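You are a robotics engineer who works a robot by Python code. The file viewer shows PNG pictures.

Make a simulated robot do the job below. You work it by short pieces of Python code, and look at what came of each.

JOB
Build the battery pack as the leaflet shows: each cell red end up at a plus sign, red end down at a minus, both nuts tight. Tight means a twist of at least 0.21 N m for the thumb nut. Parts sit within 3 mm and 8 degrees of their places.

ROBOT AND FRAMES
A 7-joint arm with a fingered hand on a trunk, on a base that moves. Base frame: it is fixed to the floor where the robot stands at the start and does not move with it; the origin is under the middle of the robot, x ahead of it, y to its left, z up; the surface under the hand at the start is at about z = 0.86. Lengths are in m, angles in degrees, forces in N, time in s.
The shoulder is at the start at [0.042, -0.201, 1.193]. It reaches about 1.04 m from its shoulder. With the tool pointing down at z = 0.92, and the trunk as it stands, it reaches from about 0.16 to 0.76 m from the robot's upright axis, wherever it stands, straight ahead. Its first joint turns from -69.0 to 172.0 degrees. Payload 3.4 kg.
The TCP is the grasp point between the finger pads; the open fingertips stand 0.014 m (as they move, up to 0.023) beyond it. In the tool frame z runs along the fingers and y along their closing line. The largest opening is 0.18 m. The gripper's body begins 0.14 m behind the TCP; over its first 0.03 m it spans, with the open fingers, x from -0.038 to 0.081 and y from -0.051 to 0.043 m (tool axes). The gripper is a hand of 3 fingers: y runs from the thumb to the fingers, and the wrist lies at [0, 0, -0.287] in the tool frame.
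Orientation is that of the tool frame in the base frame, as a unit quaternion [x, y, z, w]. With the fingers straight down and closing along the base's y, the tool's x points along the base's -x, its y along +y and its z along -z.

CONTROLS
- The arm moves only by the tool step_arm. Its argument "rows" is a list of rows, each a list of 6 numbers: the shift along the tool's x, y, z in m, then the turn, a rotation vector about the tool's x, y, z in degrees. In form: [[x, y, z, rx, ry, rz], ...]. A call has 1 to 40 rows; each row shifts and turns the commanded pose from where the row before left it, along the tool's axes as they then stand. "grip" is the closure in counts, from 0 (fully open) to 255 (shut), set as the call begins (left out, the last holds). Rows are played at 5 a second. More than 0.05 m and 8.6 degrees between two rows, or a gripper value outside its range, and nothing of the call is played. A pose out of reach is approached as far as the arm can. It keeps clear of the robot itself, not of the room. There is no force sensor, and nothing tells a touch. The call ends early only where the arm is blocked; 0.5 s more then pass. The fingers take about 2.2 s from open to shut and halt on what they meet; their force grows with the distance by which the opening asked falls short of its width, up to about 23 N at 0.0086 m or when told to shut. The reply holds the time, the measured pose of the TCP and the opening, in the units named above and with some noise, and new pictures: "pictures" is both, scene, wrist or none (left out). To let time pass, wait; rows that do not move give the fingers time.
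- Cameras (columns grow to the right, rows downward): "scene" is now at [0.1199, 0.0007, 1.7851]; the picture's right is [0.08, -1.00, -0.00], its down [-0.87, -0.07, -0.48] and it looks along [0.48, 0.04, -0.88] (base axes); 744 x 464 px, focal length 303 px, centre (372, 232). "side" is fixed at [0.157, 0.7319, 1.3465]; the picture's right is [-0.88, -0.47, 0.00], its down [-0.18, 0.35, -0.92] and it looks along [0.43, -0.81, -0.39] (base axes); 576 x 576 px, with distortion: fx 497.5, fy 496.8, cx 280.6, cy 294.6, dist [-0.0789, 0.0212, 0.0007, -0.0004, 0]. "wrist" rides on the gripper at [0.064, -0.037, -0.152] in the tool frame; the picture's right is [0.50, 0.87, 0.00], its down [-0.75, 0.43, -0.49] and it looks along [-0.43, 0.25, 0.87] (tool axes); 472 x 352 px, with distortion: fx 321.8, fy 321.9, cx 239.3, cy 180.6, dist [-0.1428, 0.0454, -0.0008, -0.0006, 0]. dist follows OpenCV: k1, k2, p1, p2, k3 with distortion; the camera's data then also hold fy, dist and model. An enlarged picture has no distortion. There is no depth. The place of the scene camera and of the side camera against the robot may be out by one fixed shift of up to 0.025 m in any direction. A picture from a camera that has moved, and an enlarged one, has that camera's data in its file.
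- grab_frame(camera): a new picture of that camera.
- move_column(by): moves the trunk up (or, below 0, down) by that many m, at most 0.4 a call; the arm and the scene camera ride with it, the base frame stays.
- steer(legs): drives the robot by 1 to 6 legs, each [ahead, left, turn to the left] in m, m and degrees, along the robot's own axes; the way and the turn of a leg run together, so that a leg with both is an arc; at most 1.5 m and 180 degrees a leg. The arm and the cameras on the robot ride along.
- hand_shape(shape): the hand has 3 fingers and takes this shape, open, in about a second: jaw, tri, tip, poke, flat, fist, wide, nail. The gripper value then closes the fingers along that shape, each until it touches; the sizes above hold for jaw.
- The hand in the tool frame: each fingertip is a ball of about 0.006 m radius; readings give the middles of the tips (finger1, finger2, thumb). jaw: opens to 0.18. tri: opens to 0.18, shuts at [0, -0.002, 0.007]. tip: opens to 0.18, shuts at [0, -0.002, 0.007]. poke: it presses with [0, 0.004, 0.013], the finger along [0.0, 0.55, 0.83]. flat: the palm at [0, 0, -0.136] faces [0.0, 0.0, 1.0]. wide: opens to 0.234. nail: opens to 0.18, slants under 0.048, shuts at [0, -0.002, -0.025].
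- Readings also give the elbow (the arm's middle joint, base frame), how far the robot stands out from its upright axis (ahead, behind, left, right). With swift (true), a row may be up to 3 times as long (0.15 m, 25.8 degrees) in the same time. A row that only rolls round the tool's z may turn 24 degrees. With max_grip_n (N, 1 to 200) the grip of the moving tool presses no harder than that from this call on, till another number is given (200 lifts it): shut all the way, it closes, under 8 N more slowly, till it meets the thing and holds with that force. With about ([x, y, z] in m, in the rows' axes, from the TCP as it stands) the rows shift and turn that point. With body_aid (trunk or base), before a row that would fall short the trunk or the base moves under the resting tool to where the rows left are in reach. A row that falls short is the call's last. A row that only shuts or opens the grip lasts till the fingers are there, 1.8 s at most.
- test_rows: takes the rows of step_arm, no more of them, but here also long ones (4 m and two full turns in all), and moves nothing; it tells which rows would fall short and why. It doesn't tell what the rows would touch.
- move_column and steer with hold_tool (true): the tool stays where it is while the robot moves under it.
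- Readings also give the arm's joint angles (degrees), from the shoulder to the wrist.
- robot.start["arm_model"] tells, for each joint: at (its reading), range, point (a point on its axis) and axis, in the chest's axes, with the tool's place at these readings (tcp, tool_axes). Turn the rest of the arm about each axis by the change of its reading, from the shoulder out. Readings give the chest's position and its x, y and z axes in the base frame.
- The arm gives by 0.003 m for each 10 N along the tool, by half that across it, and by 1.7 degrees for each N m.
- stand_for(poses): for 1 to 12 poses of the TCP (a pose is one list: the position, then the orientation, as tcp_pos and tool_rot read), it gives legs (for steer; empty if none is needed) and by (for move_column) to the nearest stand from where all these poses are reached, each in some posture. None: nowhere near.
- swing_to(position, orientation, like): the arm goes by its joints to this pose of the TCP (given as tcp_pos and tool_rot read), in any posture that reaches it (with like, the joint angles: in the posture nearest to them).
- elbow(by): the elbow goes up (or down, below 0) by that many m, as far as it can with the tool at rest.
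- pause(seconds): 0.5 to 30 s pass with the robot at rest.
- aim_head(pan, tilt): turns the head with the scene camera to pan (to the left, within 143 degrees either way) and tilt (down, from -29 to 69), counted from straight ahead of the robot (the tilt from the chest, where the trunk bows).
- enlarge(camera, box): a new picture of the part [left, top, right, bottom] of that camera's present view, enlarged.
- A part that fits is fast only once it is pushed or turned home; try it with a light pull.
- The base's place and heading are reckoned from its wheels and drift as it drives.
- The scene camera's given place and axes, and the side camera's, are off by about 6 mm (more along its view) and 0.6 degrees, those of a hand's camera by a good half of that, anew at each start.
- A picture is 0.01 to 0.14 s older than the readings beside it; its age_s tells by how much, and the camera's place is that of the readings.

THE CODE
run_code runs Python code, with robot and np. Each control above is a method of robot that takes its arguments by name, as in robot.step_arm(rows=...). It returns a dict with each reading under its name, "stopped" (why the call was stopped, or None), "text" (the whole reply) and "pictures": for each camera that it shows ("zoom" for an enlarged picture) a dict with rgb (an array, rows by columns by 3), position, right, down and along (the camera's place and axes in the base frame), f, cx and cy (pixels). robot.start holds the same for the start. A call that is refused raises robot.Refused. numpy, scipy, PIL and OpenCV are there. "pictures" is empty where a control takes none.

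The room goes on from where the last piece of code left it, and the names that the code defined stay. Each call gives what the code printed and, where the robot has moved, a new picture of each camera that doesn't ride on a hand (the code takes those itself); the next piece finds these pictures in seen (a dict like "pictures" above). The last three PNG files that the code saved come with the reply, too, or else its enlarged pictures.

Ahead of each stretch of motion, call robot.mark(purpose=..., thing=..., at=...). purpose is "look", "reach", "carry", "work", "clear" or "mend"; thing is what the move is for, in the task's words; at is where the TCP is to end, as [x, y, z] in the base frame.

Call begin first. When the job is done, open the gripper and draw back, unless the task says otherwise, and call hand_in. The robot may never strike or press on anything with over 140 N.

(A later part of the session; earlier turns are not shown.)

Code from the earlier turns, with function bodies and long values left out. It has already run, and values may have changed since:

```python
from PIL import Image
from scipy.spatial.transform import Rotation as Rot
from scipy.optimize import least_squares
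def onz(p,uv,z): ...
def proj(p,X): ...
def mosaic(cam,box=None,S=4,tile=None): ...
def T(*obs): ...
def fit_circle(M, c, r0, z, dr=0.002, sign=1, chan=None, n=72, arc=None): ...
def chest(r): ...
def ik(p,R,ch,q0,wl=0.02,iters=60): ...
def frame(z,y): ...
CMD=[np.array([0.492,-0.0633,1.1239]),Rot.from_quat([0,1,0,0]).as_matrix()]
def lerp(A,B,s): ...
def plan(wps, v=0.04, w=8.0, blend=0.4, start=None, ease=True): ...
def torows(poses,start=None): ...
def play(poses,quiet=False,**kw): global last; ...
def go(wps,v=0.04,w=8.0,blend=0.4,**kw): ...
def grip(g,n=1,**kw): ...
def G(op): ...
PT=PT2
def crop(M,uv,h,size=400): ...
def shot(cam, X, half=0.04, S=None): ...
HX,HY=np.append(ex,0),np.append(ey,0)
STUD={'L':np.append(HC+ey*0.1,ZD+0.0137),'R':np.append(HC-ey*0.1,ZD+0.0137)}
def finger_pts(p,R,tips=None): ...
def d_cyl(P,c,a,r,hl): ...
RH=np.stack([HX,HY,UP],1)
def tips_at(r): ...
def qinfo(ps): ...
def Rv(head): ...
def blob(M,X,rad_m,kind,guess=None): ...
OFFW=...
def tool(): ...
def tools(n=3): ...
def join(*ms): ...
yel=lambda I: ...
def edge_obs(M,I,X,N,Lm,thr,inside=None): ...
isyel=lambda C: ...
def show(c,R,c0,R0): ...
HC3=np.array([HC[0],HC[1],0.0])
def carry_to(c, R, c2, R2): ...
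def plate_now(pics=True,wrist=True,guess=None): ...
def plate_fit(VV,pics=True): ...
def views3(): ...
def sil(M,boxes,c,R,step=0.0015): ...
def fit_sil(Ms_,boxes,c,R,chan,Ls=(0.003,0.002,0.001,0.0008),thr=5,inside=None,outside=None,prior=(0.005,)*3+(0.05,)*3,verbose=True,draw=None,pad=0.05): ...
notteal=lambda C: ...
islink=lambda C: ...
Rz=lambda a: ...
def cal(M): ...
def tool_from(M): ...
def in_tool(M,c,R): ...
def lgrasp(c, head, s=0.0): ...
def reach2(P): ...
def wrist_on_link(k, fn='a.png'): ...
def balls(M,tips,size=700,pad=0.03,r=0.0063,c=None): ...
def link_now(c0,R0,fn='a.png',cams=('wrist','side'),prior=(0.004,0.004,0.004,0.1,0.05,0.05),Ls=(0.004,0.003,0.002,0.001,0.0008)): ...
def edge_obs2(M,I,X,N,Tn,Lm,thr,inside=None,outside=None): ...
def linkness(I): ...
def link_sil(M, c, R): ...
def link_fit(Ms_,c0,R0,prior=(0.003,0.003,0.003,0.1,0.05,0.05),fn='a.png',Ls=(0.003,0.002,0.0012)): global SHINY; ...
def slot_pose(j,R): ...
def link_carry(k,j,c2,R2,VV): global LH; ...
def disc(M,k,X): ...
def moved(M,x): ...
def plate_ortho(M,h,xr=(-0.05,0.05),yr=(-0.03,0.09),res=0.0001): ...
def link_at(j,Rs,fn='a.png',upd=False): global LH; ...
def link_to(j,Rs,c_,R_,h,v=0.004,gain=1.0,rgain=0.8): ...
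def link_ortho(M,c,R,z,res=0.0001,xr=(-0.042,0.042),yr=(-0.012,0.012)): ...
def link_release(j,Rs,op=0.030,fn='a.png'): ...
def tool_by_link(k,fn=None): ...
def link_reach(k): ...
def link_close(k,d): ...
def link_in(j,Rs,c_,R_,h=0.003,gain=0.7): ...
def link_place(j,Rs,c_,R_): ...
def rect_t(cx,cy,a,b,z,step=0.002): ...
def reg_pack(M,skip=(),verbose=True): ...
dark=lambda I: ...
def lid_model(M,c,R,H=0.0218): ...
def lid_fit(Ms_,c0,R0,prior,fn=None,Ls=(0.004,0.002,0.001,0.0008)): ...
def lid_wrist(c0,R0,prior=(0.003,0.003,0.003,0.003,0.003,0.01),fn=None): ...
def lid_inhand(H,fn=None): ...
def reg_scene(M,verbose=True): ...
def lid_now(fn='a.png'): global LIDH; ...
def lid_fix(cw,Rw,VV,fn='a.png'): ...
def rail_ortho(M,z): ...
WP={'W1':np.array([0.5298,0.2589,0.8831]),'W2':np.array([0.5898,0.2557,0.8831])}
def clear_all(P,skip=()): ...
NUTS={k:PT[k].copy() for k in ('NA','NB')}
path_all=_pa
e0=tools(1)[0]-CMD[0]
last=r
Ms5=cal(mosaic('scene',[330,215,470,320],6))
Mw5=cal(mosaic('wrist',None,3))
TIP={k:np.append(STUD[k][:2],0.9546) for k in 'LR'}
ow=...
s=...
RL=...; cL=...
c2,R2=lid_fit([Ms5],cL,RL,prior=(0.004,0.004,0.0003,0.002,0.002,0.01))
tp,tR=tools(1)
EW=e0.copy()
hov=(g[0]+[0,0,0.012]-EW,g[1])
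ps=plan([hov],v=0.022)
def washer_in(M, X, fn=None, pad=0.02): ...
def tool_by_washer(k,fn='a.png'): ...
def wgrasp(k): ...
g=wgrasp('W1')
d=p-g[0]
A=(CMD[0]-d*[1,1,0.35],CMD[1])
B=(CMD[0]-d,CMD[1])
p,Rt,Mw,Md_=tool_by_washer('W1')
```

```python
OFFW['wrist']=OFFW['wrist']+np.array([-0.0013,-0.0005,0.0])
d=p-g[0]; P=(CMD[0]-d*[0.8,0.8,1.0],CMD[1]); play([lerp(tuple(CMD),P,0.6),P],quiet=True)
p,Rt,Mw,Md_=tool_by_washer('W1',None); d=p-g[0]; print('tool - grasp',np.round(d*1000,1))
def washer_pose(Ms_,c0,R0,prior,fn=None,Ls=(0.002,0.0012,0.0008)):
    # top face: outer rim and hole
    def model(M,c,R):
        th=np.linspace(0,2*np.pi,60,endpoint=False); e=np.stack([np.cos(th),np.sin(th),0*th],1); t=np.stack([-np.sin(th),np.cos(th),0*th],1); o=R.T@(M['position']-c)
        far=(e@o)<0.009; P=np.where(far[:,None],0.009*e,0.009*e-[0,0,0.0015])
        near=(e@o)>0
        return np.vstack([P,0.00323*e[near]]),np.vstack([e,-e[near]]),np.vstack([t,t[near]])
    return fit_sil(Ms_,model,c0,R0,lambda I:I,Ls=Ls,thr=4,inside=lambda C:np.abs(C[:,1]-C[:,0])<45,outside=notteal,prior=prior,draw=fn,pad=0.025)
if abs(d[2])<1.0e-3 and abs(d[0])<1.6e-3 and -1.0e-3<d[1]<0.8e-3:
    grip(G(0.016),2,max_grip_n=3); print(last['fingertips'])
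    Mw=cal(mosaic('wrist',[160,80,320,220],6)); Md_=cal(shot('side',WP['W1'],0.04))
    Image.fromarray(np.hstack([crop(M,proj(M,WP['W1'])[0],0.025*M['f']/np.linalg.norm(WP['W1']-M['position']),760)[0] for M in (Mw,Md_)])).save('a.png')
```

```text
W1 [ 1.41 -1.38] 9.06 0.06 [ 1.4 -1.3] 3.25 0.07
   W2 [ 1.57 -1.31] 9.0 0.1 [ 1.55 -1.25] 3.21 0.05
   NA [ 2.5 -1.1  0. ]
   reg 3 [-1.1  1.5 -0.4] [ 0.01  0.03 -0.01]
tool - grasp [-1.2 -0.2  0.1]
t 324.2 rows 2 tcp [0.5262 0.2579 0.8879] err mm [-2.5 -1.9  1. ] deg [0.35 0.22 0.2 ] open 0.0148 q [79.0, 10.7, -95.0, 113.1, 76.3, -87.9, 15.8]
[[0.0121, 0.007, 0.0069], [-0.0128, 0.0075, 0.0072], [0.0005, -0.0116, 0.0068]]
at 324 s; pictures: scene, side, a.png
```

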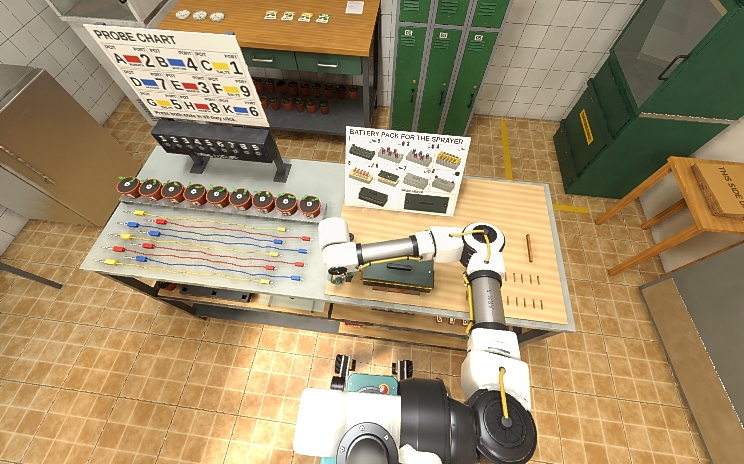

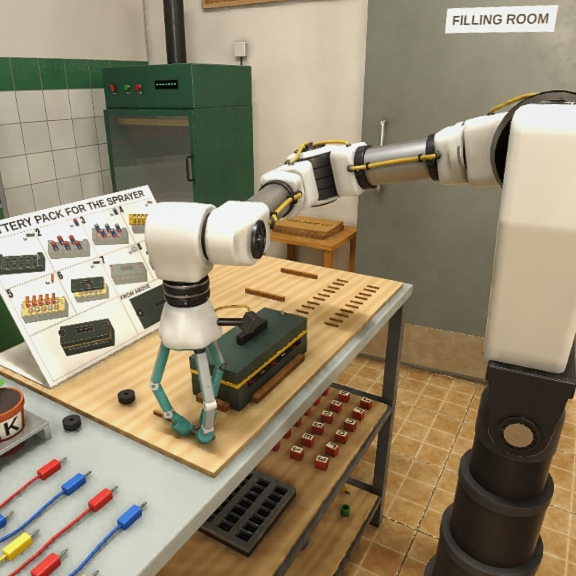

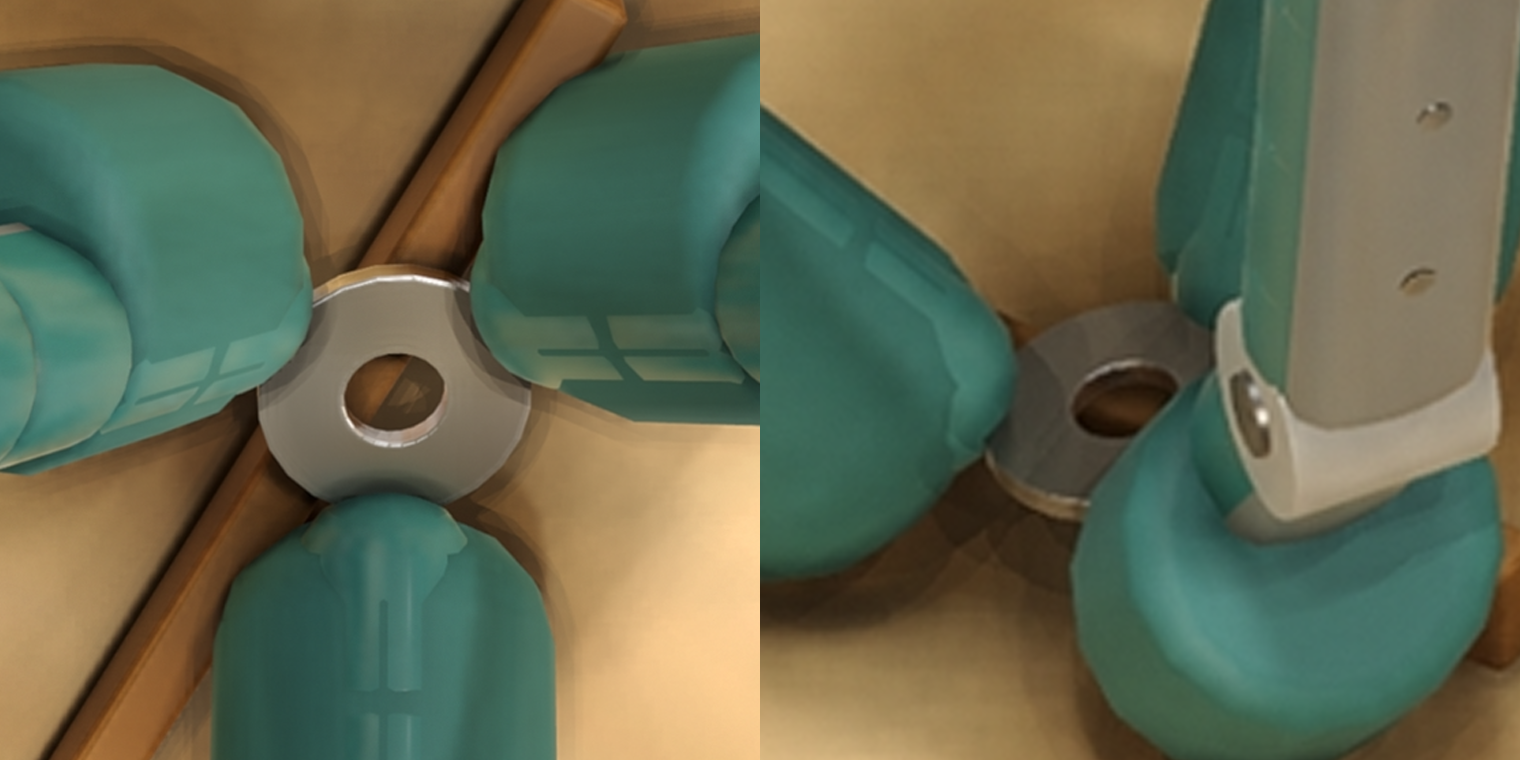

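```python
Mw=cal(mosaic('wrist',None,3))
def reg_pts(M,obs):
    s=least_squares(lambda x:np.concatenate([(proj(moved(M,x),X)[0]-uv)/w for X,uv,w in obs]+[x/np.array([0.002,0.002,0.001]+[0.0015]*3)]),np.zeros(6),x_scale=1e-3,loss='soft_l1')
    print('   reg',len(obs),np.round(s.x[:3]*1000,1),np.round(np.degrees(s.x[3:]),2)); return s.x
co=washer_in(Mw,WP['W2'])[0]
x=reg_pts(Mw,[(WP['W2'],proj(Mw,np.append(co,WP['W2'][2]))[0],0.7),(NUTS['NA'],blob(Mw,NUTS['NA'],0.007,'dark'),2)])
Mz=moved(cal(mosaic('wrist',[200,110,280,180],6)),x)
for a in (0,-10,-20):
    c_,R_=washer_pose([Mz,Md_],WP['W1']+HY*0.0025+[-0.001,0,0],RH@Rot.from_euler('x',a,degrees=True).as_matrix(),(0.002,0.002,0.002,0.2,0.2,0.001),fn='a.png')
    print(show(c_,R_,WP['W1'],RH))
p,Rt=tool_from(Mz); tips=np.array([p+Rt@np.array(t) for t in last['fingertips']]); print(np.round((tips-c_)@R_*1000,1)); print(np.round((tips-WP['W1'])@RH*1000,1))
```

```text
reg 2 [-1.   1.2 -0.7] [0.   0.03 0.  ]
   sil ['wrist', 'side'] [62, 58] med 0.23 sd [0.09 0.06 0.1 ] [1.   1.17 0.06]
([-0.9, 2.34, 0.28], [-5.06, -0.69, -0.0])
   sil ['wrist', 'side'] [63, 59] med 0.23 sd [0.09 0.06 0.1 ] [0.98 1.11 0.06]
([-0.9, 2.34, 0.28], [-5.13, -0.79, -0.07])
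   sil ['wrist', 'side'] [63, 57] med 0.23 sd [0.09 0.06 0.1 ] [0.99 1.14 0.06]
([-0.89, 2.35, 0.27], [-5.18, -0.66, -0.12])
[[-12.4   5.4   0.1]
 [ 12.5   6.1  -0.5]
 [ -0.7 -13.   -1.7]]
[[-13.3   7.8  -0.2]
 [ 11.6   8.4  -0.7]
 [ -1.6 -10.8  -0.3]]
at 324 s; pictures: a.png
```

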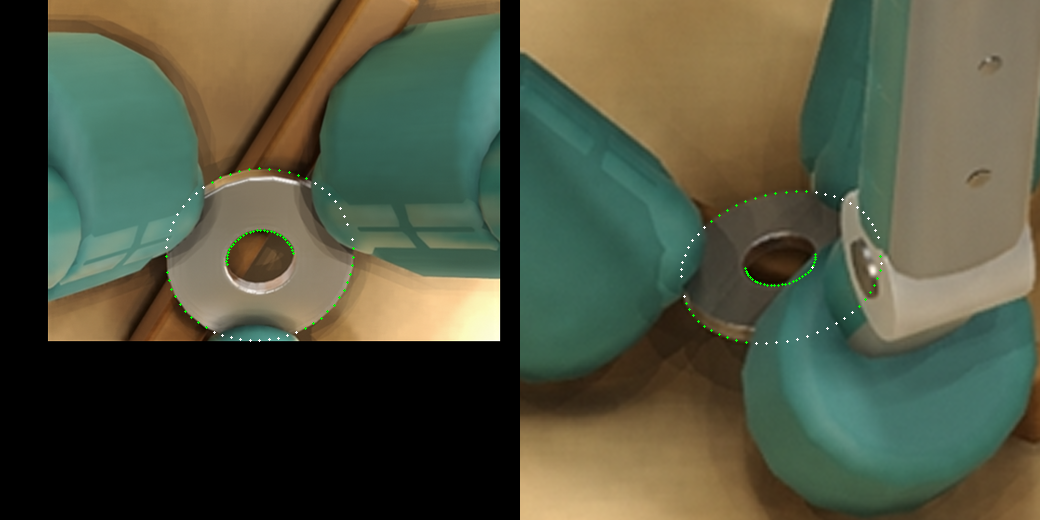

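```python
WH=in_tool(Mz,c_,R_); WH0=WH
robot.mark(purpose='carry',thing='washer',at=[0.550,0.173,0.959])
go([(CMD[0]+[0,0,0.018],CMD[1])],v=0.007); print(last['fingertips'])
def washer_inhand(fn='a.png',side=True):
    global WH
    Mz=cal(mosaic('wrist',[195,115,285,190],6)); p,Rt=tool_from(Mz)
    c_,R_=washer_pose([Mz],p+Rt@WH[0],Rt@WH[1],(0.002,0.002,0.0007,0.1,0.1,0.001),fn=fn,Ls=(0.003,0.002,0.0012,0.0008,0.0005))
    WH=in_tool(Mz,c_,R_); n=WH[1][:,2]; print('in hand',np.round(WH[0]*1000,2),'normal in tool, deg',np.round(np.degrees(n[:2]),1)); return c_,R_,Mz
c_,R_,Mz=washer_inhand(); print('before',np.round(WH0[0]*1000,2),np.round(np.degrees(WH0[1][:2,2]),1))
Md_=cal(shot('side',c_,0.04)); Image.fromarray(np.hstack([crop(M,proj(M,c_)[0],0.025*M['f']/np.linalg.norm(c_-M['position']),760)[0] for M in (Mz,Md_)])).save('b.png')
```

```text
t 325.4 rows 4 tcp [0.523  0.2604 0.906 ] err mm [-5.7  0.6  1.1] deg [0.35 0.22 0.2 ] open 0.0172 q [80.2, 10.7, -93.5, 113.9, 78.0, -89.1, 16.4]
[[0.0126, 0.0068, 0.0072], [-0.0126, 0.0065, 0.0076], [0.0004, -0.0152, 0.0063]]
   sil ['wrist'] [52] med 0.4 sd [0.32 0.17 0.67] [2.22 2.15 0.06]
in hand [2.2  2.44 6.56] normal in tool, deg [-4.   8.4]
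before [-0.27  1.51  6.3 ] [0.9 5.5]
at 325 s; pictures: scene, side, a.png, b.png
```

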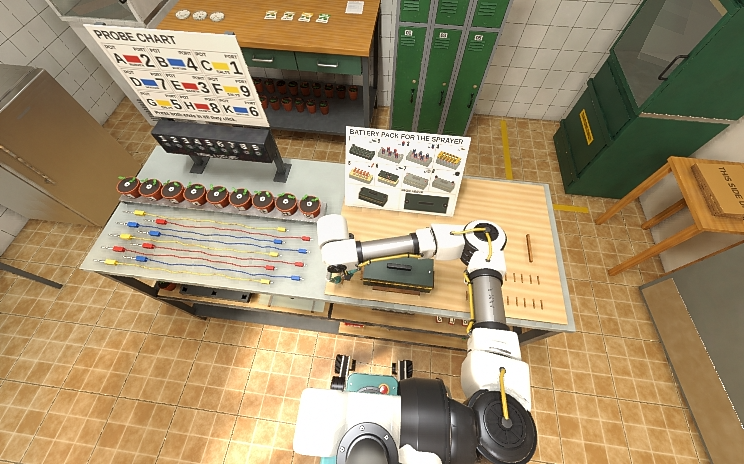

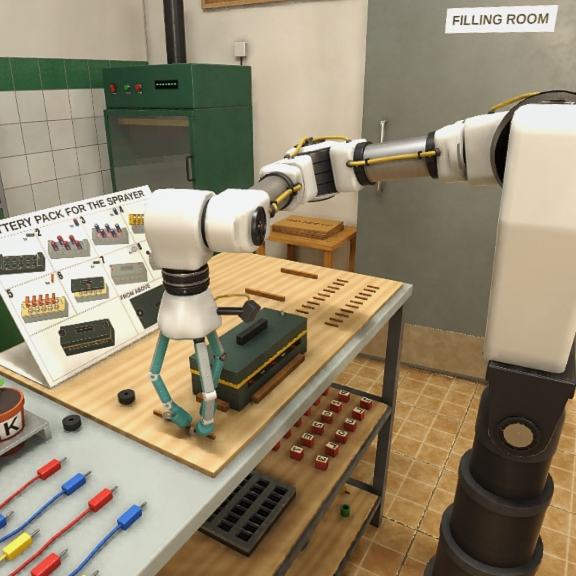

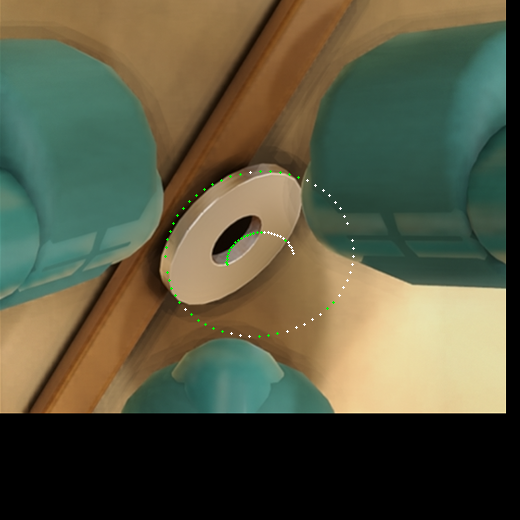

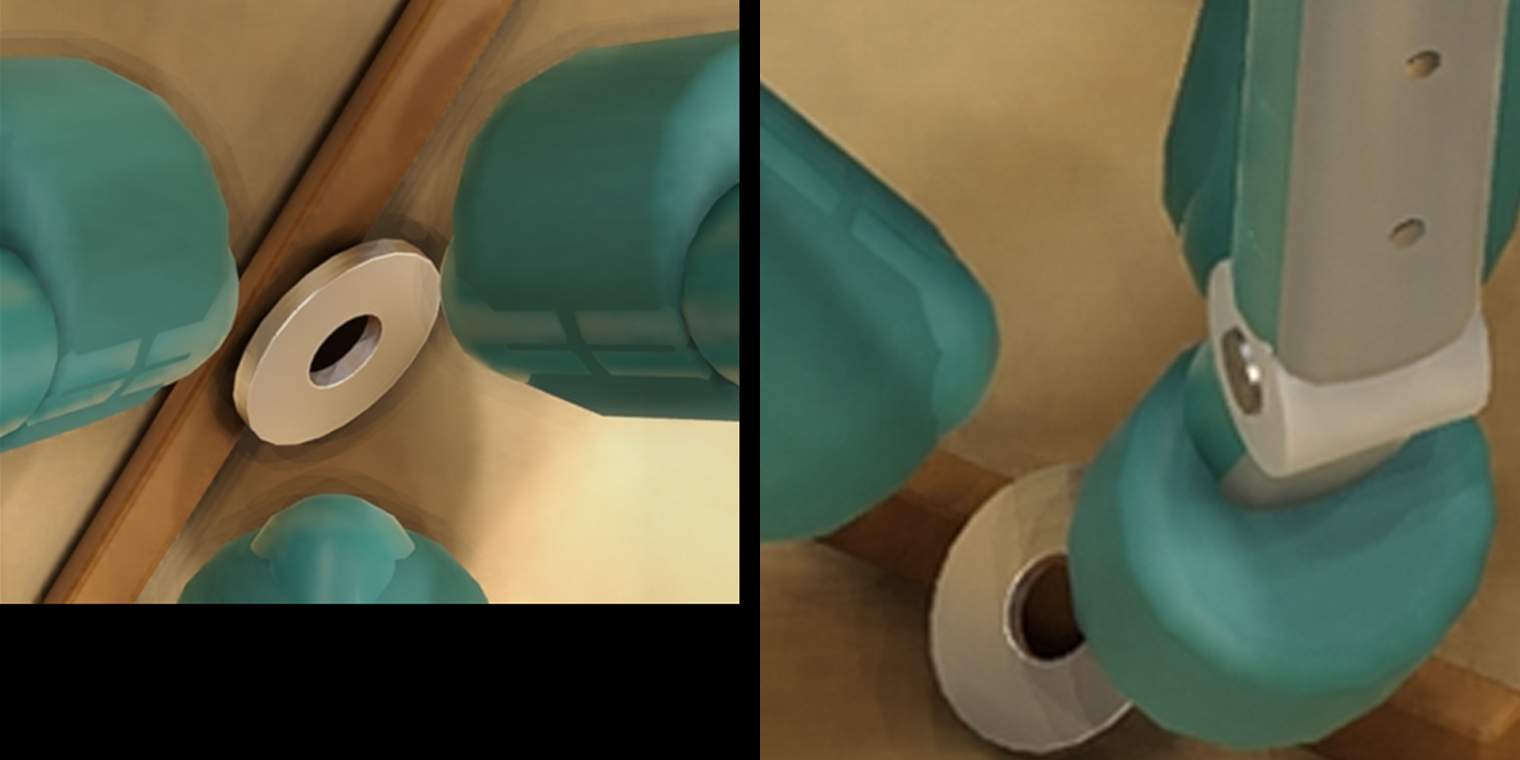

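```python
Mw=cal(mosaic('wrist',None,3)); co=washer_in(Mw,WP['W2'])[0]
x=reg_pts(Mw,[(WP['W2'],proj(Mw,np.append(co,WP['W2'][2]))[0],0.7),(NUTS['NA'],blob(Mw,NUTS['NA'],0.007,'dark'),2)])
Mz=moved(Mz,x); Mw=moved(Mw,x)
def uv_of(M,u,v,X,half,size):
    s=size/(2*half*M['f']/np.linalg.norm(X-M['position'])); return proj(M,X)[0]+(np.array([u,v])-size/2)/s
Mz0=moved(Mz,-x)
a=uv_of(Mz0,346,351,c_,0.025,760); b=uv_of(Md_,1053-760,606,c_,0.025,760)
X,e=T((Mz,a),(Md_,b)); print(X,e,RH.T@(X-WP['W1'])*1000)
def washer_pose2(Ms_,c0,R0,prior,fn=None,Ls=(0.002,0.0012,0.0008)):
    def model(M,c,R):
        th=np.linspace(0,2*np.pi,60,endpoint=False); e=np.stack([np.cos(th),np.sin(th),0*th],1); t=np.stack([-np.sin(th),np.cos(th),0*th],1); o=R.T@(M['position']-c)
        far=(e@o)<0.009; P=np.where(far[:,None],0.009*e,0.009*e-[0,0,0.0015]); near=(e@o)>0
        return np.vstack([P,0.00323*e[near]]),np.vstack([e,-e[near]]),np.vstack([t,t[near]])
    return fit_sil(Ms_,model,c0,R0,lambda I:I,Ls=Ls,thr=3,inside=notteal,outside=notteal,prior=prior,draw=fn,pad=0.02)
for ang in (-50,-60,-70):
    cf,Rf=washer_pose2([Mz,Md_],X,RH@Rot.from_euler('x',ang,degrees=True).as_matrix(),(0.002,0.002,0.002,0.3,0.3,0.3),fn='a.png'); n=RH.T@Rf[:,2]
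    print(np.round(RH.T@(cf-np.append(WP['W1'][:2],0.8733))*1000,2),np.round(n,3),np.degrees(np.arccos(n[2])).round(1))
Image.fromarray(Mw['rgb']).save('b.png')
```

```text
reg 2 [ 0.2  0.6 -0.3] [ 0.    0.01 -0.  ]
[0.5325 0.2645 0.8809] [0. 0.] [ 2.3832  5.7148 -2.2212]
   sil ['wrist', 'side'] [87, 50] med 0.11 sd [0.08 0.04 0.1 ] [0.64 2.69 2.95]
[2.4  5.62 7.47] [-0.003  0.695  0.719] 44.0
   sil ['wrist', 'side'] [88, 50] med 0.08 sd [0.08 0.04 0.1 ] [0.64 3.17 2.83]
[2.4  5.63 7.46] [-0.002  0.696  0.718] 44.1
   sil ['wrist', 'side'] [87, 52] med 0.15 sd [0.09 0.05 0.09] [0.58 2.88 1.42]
[2.43 5.67 7.49] [-0.009  0.702  0.712] 44.6
at 325 s; pictures: a.png, b.png
```

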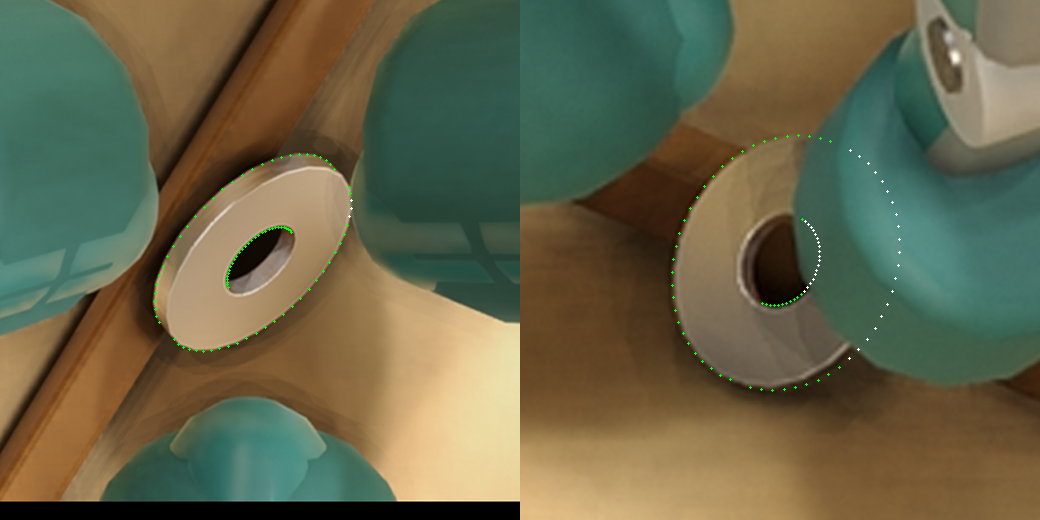

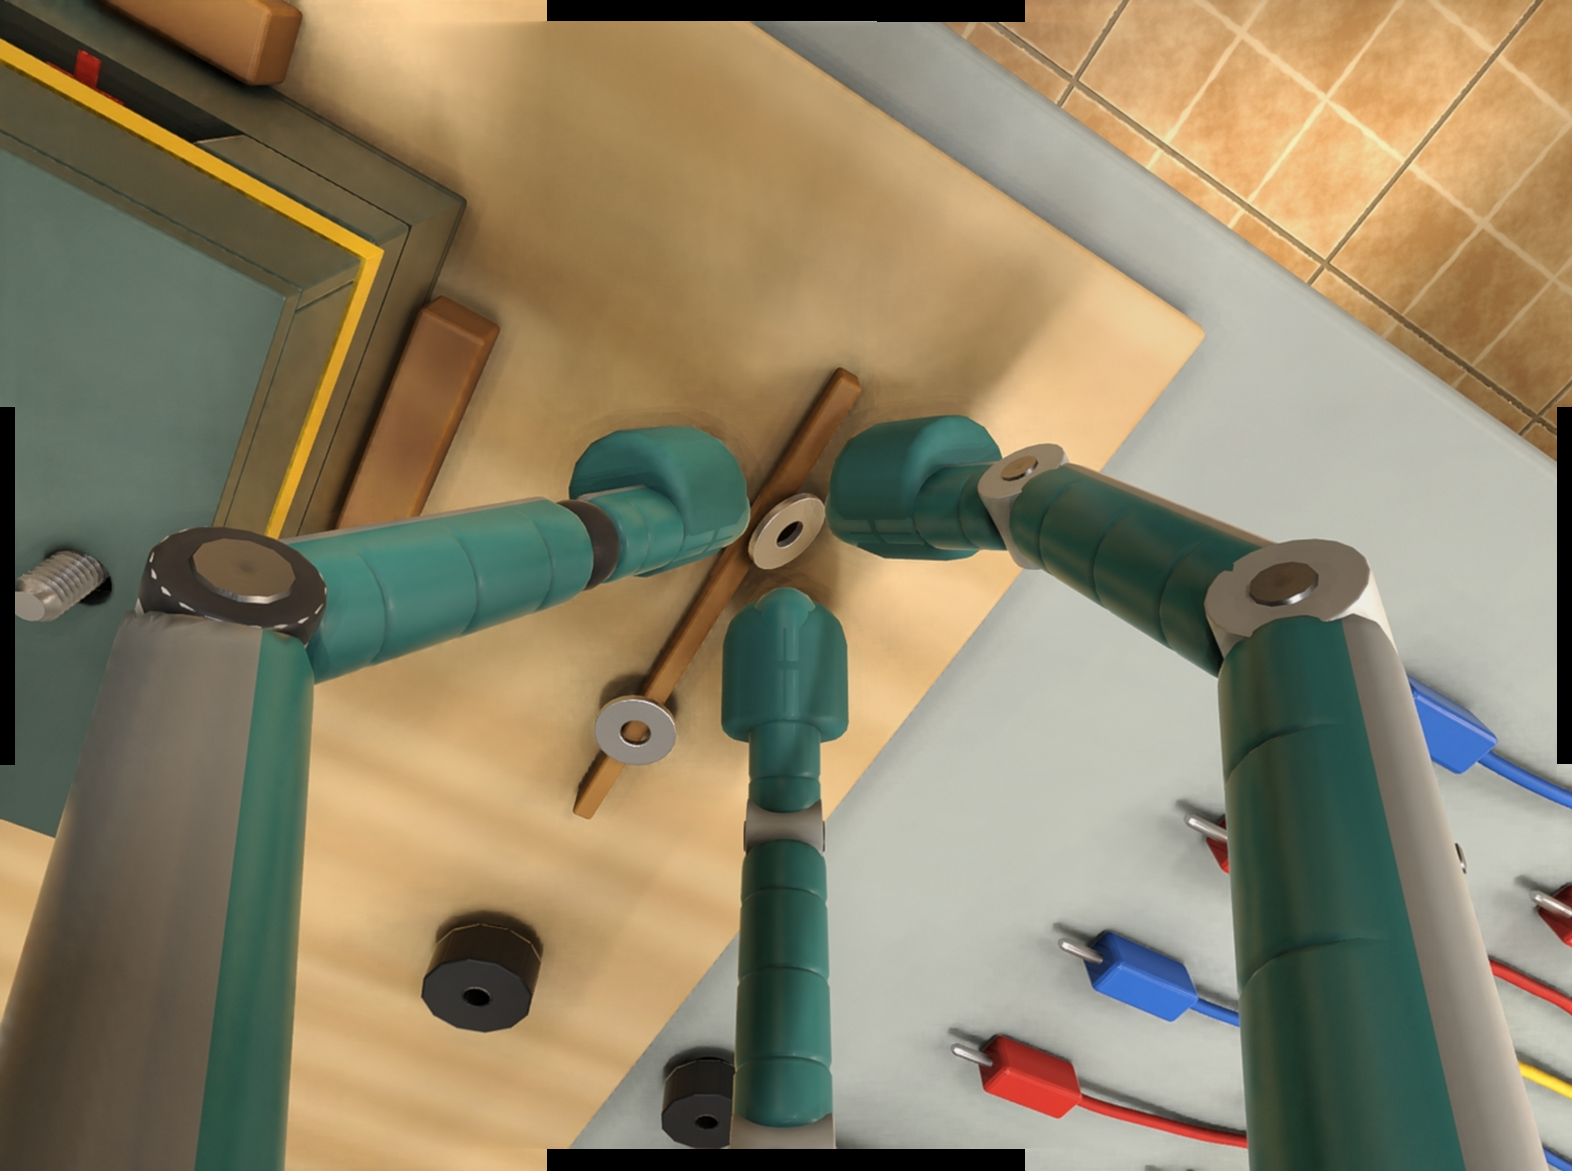

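```python
O=np.append(WP['W1'][:2],0.8733); FW=(cf.copy(),Rf.copy()); del WP['W1']
def tilt_grasp(t,F=(2.4,8.8,6.4),rf=0.0173):
    y=RH@[0,np.cos(np.radians(t)),-np.sin(np.radians(t))]; z=RH@[0,-np.sin(np.radians(t)),-np.cos(np.radians(t))]
    return O+RH@np.array(F)/1000-y*rf/2-z*0.0064, frame(z,y)
for t in (39,35,31):
    gt=tilt_grasp(t); q,e,m=ik(gt[0],gt[1],chest(last),np.array(last['joint angles']),iters=200); print(t,np.round(gt[0],4),np.round(q),round(e*1000,1))
    mid=gt[0]+gt[1][:,2]*0.0064; n=FW[1][:,2]; cm=FW[0]-n*0.0008
    for r_ in (0.011,0.0095): b=mid-gt[1][:,1]*r_-cm; print('   thumb r',r_,'off plane mm',round(b@n*1000,1),'radial',round(np.linalg.norm(b-n*(b@n))*1000,1))
gt=tilt_grasp(38); EW=tools(1)[0]+x[:3]-CMD[0]; print('e',EW)
hov=(gt[0]-gt[1][:,2]*0.012+[0,0,0.003]-EW,gt[1]); S=tuple(CMD)
ps=plan([((S[0]+hov[0])/2+[0,0.004,0.014],lerp(S,hov,0.6)[1]),hov],v=0.015,w=6)
print(path_all(ps,0.021,EW),qinfo(ps)); print(robot.test_rows(rows=torows(ps))['text'])
print(min(d_cyl(finger_pts(p_+EW,R_,tips_at(0.021)),FW[0],FW[1][:,2],0.009,0.001) for p_,R_ in ps))
```

```text
39 [0.5325 0.2649 0.8901] [  87.  -23. -112.   73.   98. -108.    8.] 0.0
   thumb r 0.011 off plane mm 0.3 radial 16.6
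   thumb r 0.0095 off plane mm 0.4 radial 15.1
35 [0.5325 0.2642 0.8899] [  89.  -19. -111.   78.   98. -104.   10.] 0.0
   thumb r 0.011 off plane mm -1.1 radial 16.4
   thumb r 0.0095 off plane mm -0.8 radial 14.9
31 [0.5324 0.2635 0.8896] [  90.  -16. -110.   83.   97. -101.   11.] 0.0
   thumb r 0.011 off plane mm -2.4 radial 16.1
   thumb r 0.0095 off plane mm -2.1 radial 14.7
e [-0.001   0.0009  0.001 ]
{'pack': 16.3, 'rail': 11.2, 'board': 11.0} {'rows': 8, 'elbow': np.float64(111.0), 'q6': np.float64(-111.0), 'q7': np.float64(9.0), 'ikerr': np.float64(0.0)}
every row is in reach
fingertips at the last pose, as now bent (base frame): [[0.518, 0.273, 0.893], [0.544, 0.272, 0.893], [0.53, 0.255, 0.907]]
0.010567803681532498
at 325 s; pictures: scene, side
```

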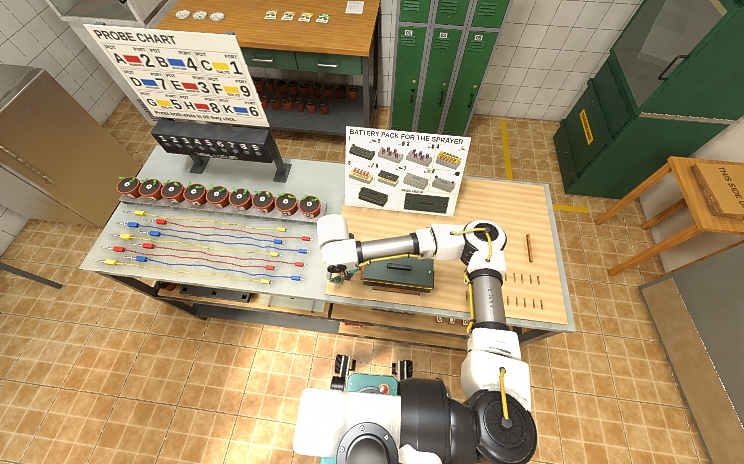

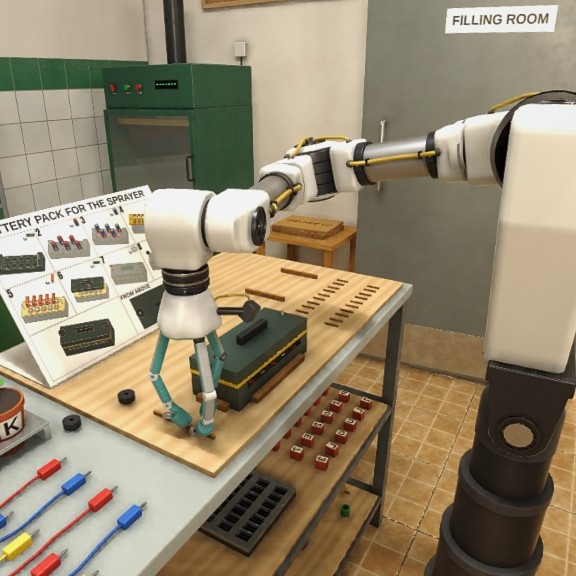

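```python
gt=tilt_grasp(36.5); hov=(gt[0]-gt[1][:,2]*0.011+[0,0,0.002]-EW,gt[1])
ps=plan([((S[0]+hov[0])/2+[0,0.004,0.014],lerp(S,hov,0.6)[1]),hov],v=0.015,w=6)
t=robot.test_rows(rows=torows(ps))['text']; assert 'every row' in t,t
robot.mark(purpose='mend',thing='washer',at=list(map(float,gt[0])))
play(ps,grip=G(0.029))
def rail_model(M,c,R): return sil(M,[((0,0,0),(0.06,0.0024,0.0041))],c,R,step=0.003)
def tool_by_fallen(fn='a.png'):
    Mw=cal(mosaic('wrist',None,3)); obs=[]
    try:
        co,ro,eo,ci,ri,ei=washer_in(Mw,WP['W2']); print('  W2',np.round((co-WP['W2'][:2])*1000,2),round(ro*1000,2),round(eo,2))
        if abs(ro-0.009)<0.0005 and eo<0.2: obs.append((WP['W2'],proj(Mw,np.append(co,WP['W2'][2]))[0],0.7))
    except Exception: pass
    Mz=cal(mosaic('wrist',[195,115,285,190],6))
    cw,Rw=washer_pose2([Mz],*FW,(0.003,0.003,0.003,0.02,0.02,0.02),Ls=(0.003,0.002,0.0012,0.0008,0.0005)); print('  seen - known',np.round((cw-FW[0])*1000,1))
    obs.append((FW[0],proj(Mw,cw)[0],0.5))
    x=reg_pts(Mw,obs); q=moved(Mw,x); p,Rt=tool_from(q)
    tips=np.array([p+Rt@np.array(t) for t in last['fingertips']]); print('  tips',np.round((tips-O)@RH*1000,1).tolist())
    Md_=cal(shot('side',FW[0],0.04)); tn=np.array([p+Rt@np.array([t[0],t[1],0.0066]) for t in last['fingertips']])
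    if fn: Image.fromarray(np.hstack([balls(M,tn,size=760,pad=0.032,c=(tips.mean(0)+FW[0])/2)[0] for M in (q,Md_)])).save(fn)
    return p,Rt,q,Md_
p,Rt,Mw,Md_=tool_by_fallen(); print('tool - grasp (holder axes)',np.round(RH.T@(p-gt[0])*1000,1),np.round(np.degrees(Rot.from_matrix(Rt@gt[1].T).as_rotvec()),2)); Image.fromarray(Mw['rgb']).save('b.png')
```

```text
t 327.5 rows 8 tcp [0.5312 0.2716 0.9002] err mm [-2.7  1.5  0.4] deg [0.4  0.36 0.06] open 0.0287 q [87.7, -20.5, -108.9, 76.5, 97.4, -107.6, 10.0]
  W2 [ 0.33 -0.14] 8.97 0.13
   sil ['wrist'] [83] med 0.13 sd [0.4  0.44 1.04] [0.94 1.05 1.05]
  seen - known [ 0.1 -0.3 -0.1]
   reg 2 [ 0.2  0.  -0.5] [ 0.01  0.   -0.03]
  tips [[-14.3, 16.5, 16.8], [20.5, 17.2, 15.8], [4.4, -8.7, 34.6]]
tool - grasp (holder axes) [ 1.3  7.2 11.1] [0.49 0.35 0.12]
at 327 s; pictures: scene, side, a.png, b.png
```

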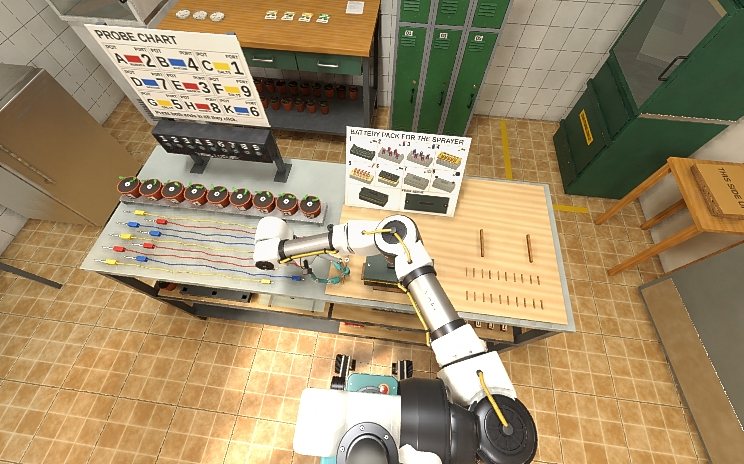

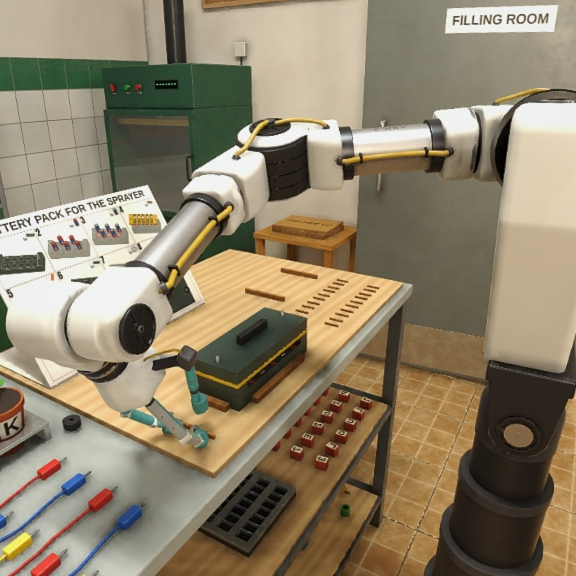

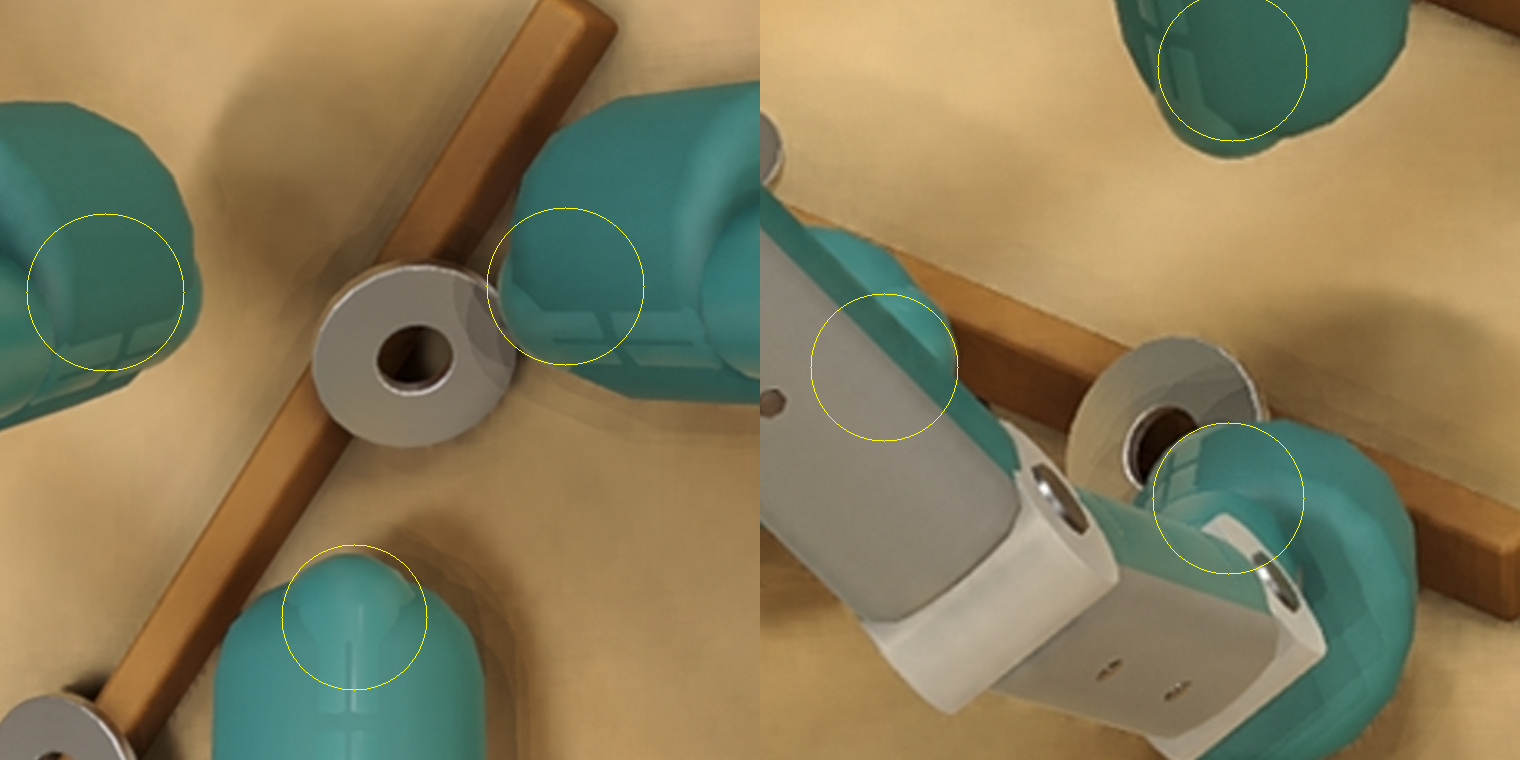

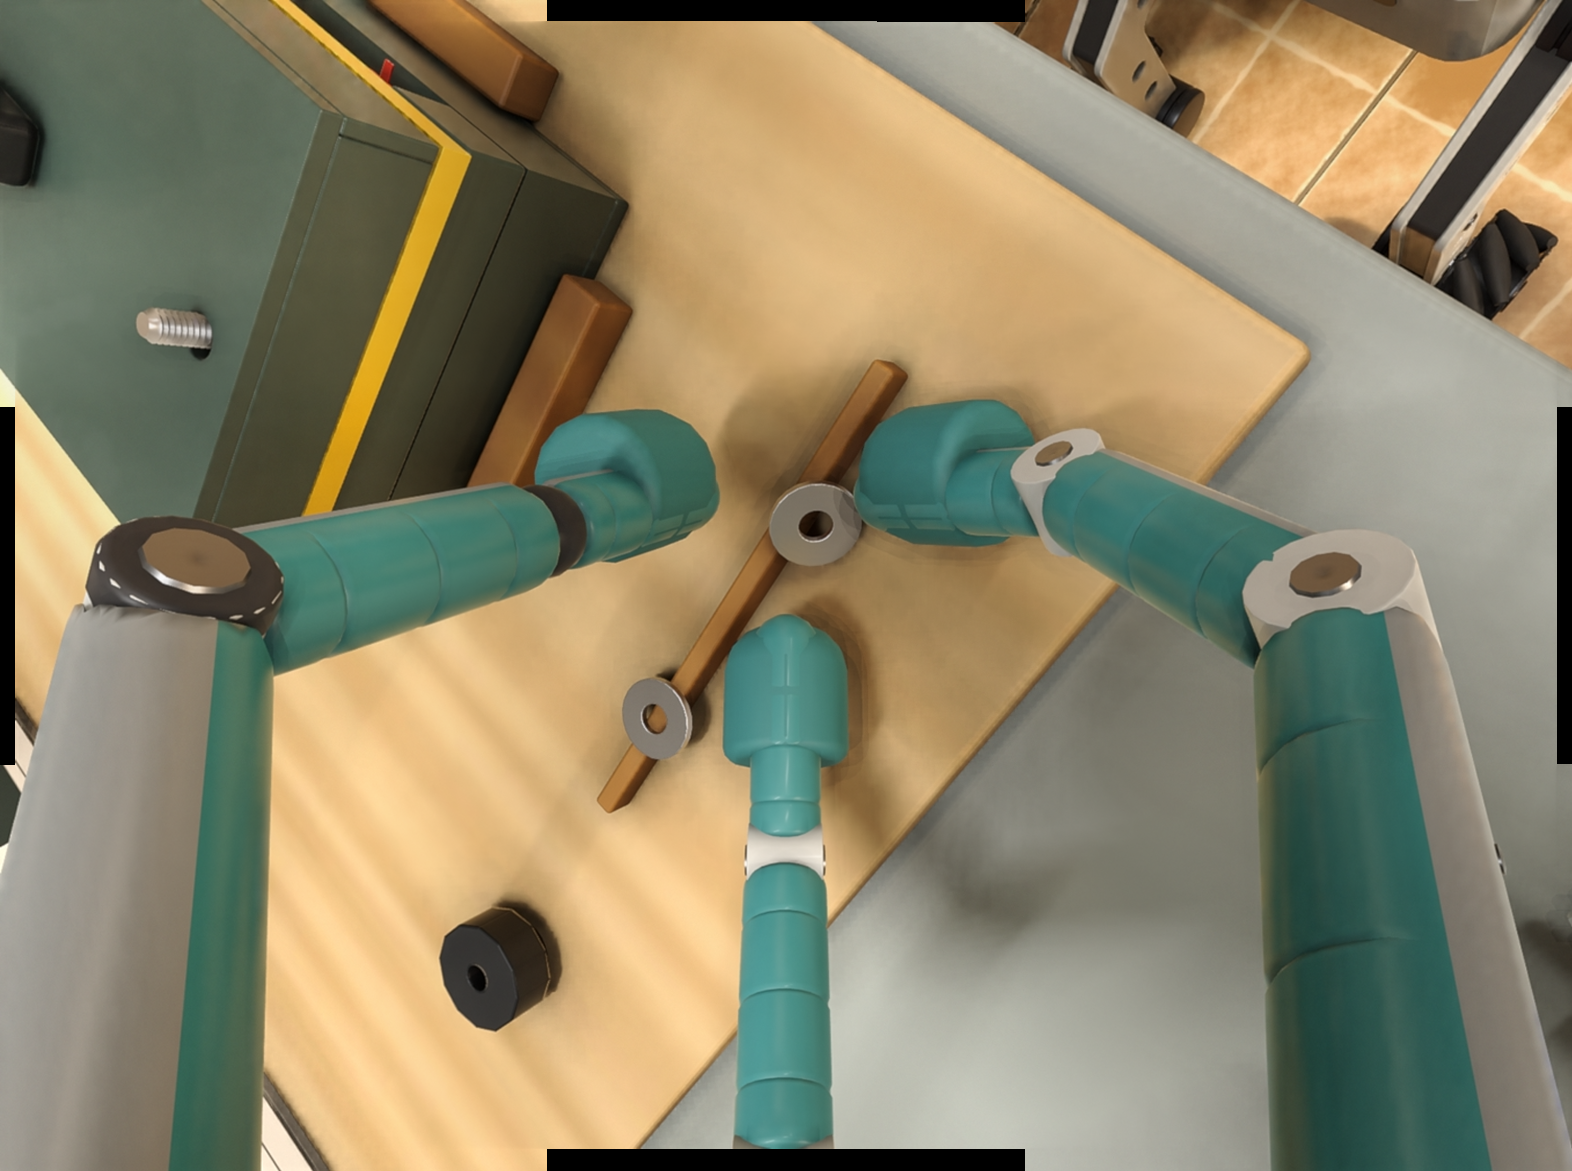

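```python
mv=RH@np.array([-0.7,-7.2,-9.1])/1000; S=tuple(CMD); B=(S[0]+mv,S[1])
play([lerp(S,B,s) for s in (0.25,0.55,0.8,0.93,1.0)],quiet=True)
p,Rt,Mw,Md_=tool_by_fallen(); print('tool - grasp (holder axes)',np.round(RH.T@(p-gt[0])*1000,1),last['fingertips'])
```

```text
W2 [0.19 0.38] 8.9 0.12
   sil ['wrist'] [89] med 0.1 sd [0.38 0.37 0.96] [0.91 1.03 1.04]
  seen - known [ 0.3  0.1 -0.6]
   reg 2 [ 0.1 -0.4 -0.3] [ 0.    0.   -0.01]
  tips [[-14.5, 8.0, 8.0], [20.3, 8.7, 7.0], [4.2, -17.3, 25.8]]
tool - grasp (holder axes) [ 1.  -1.4  2.3] [[0.0179, 0.0096, 0.0068], [-0.0169, 0.0105, 0.0071], [-0.0006, -0.0214, 0.0072]]
at 329 s; pictures: scene, side, a.png
```

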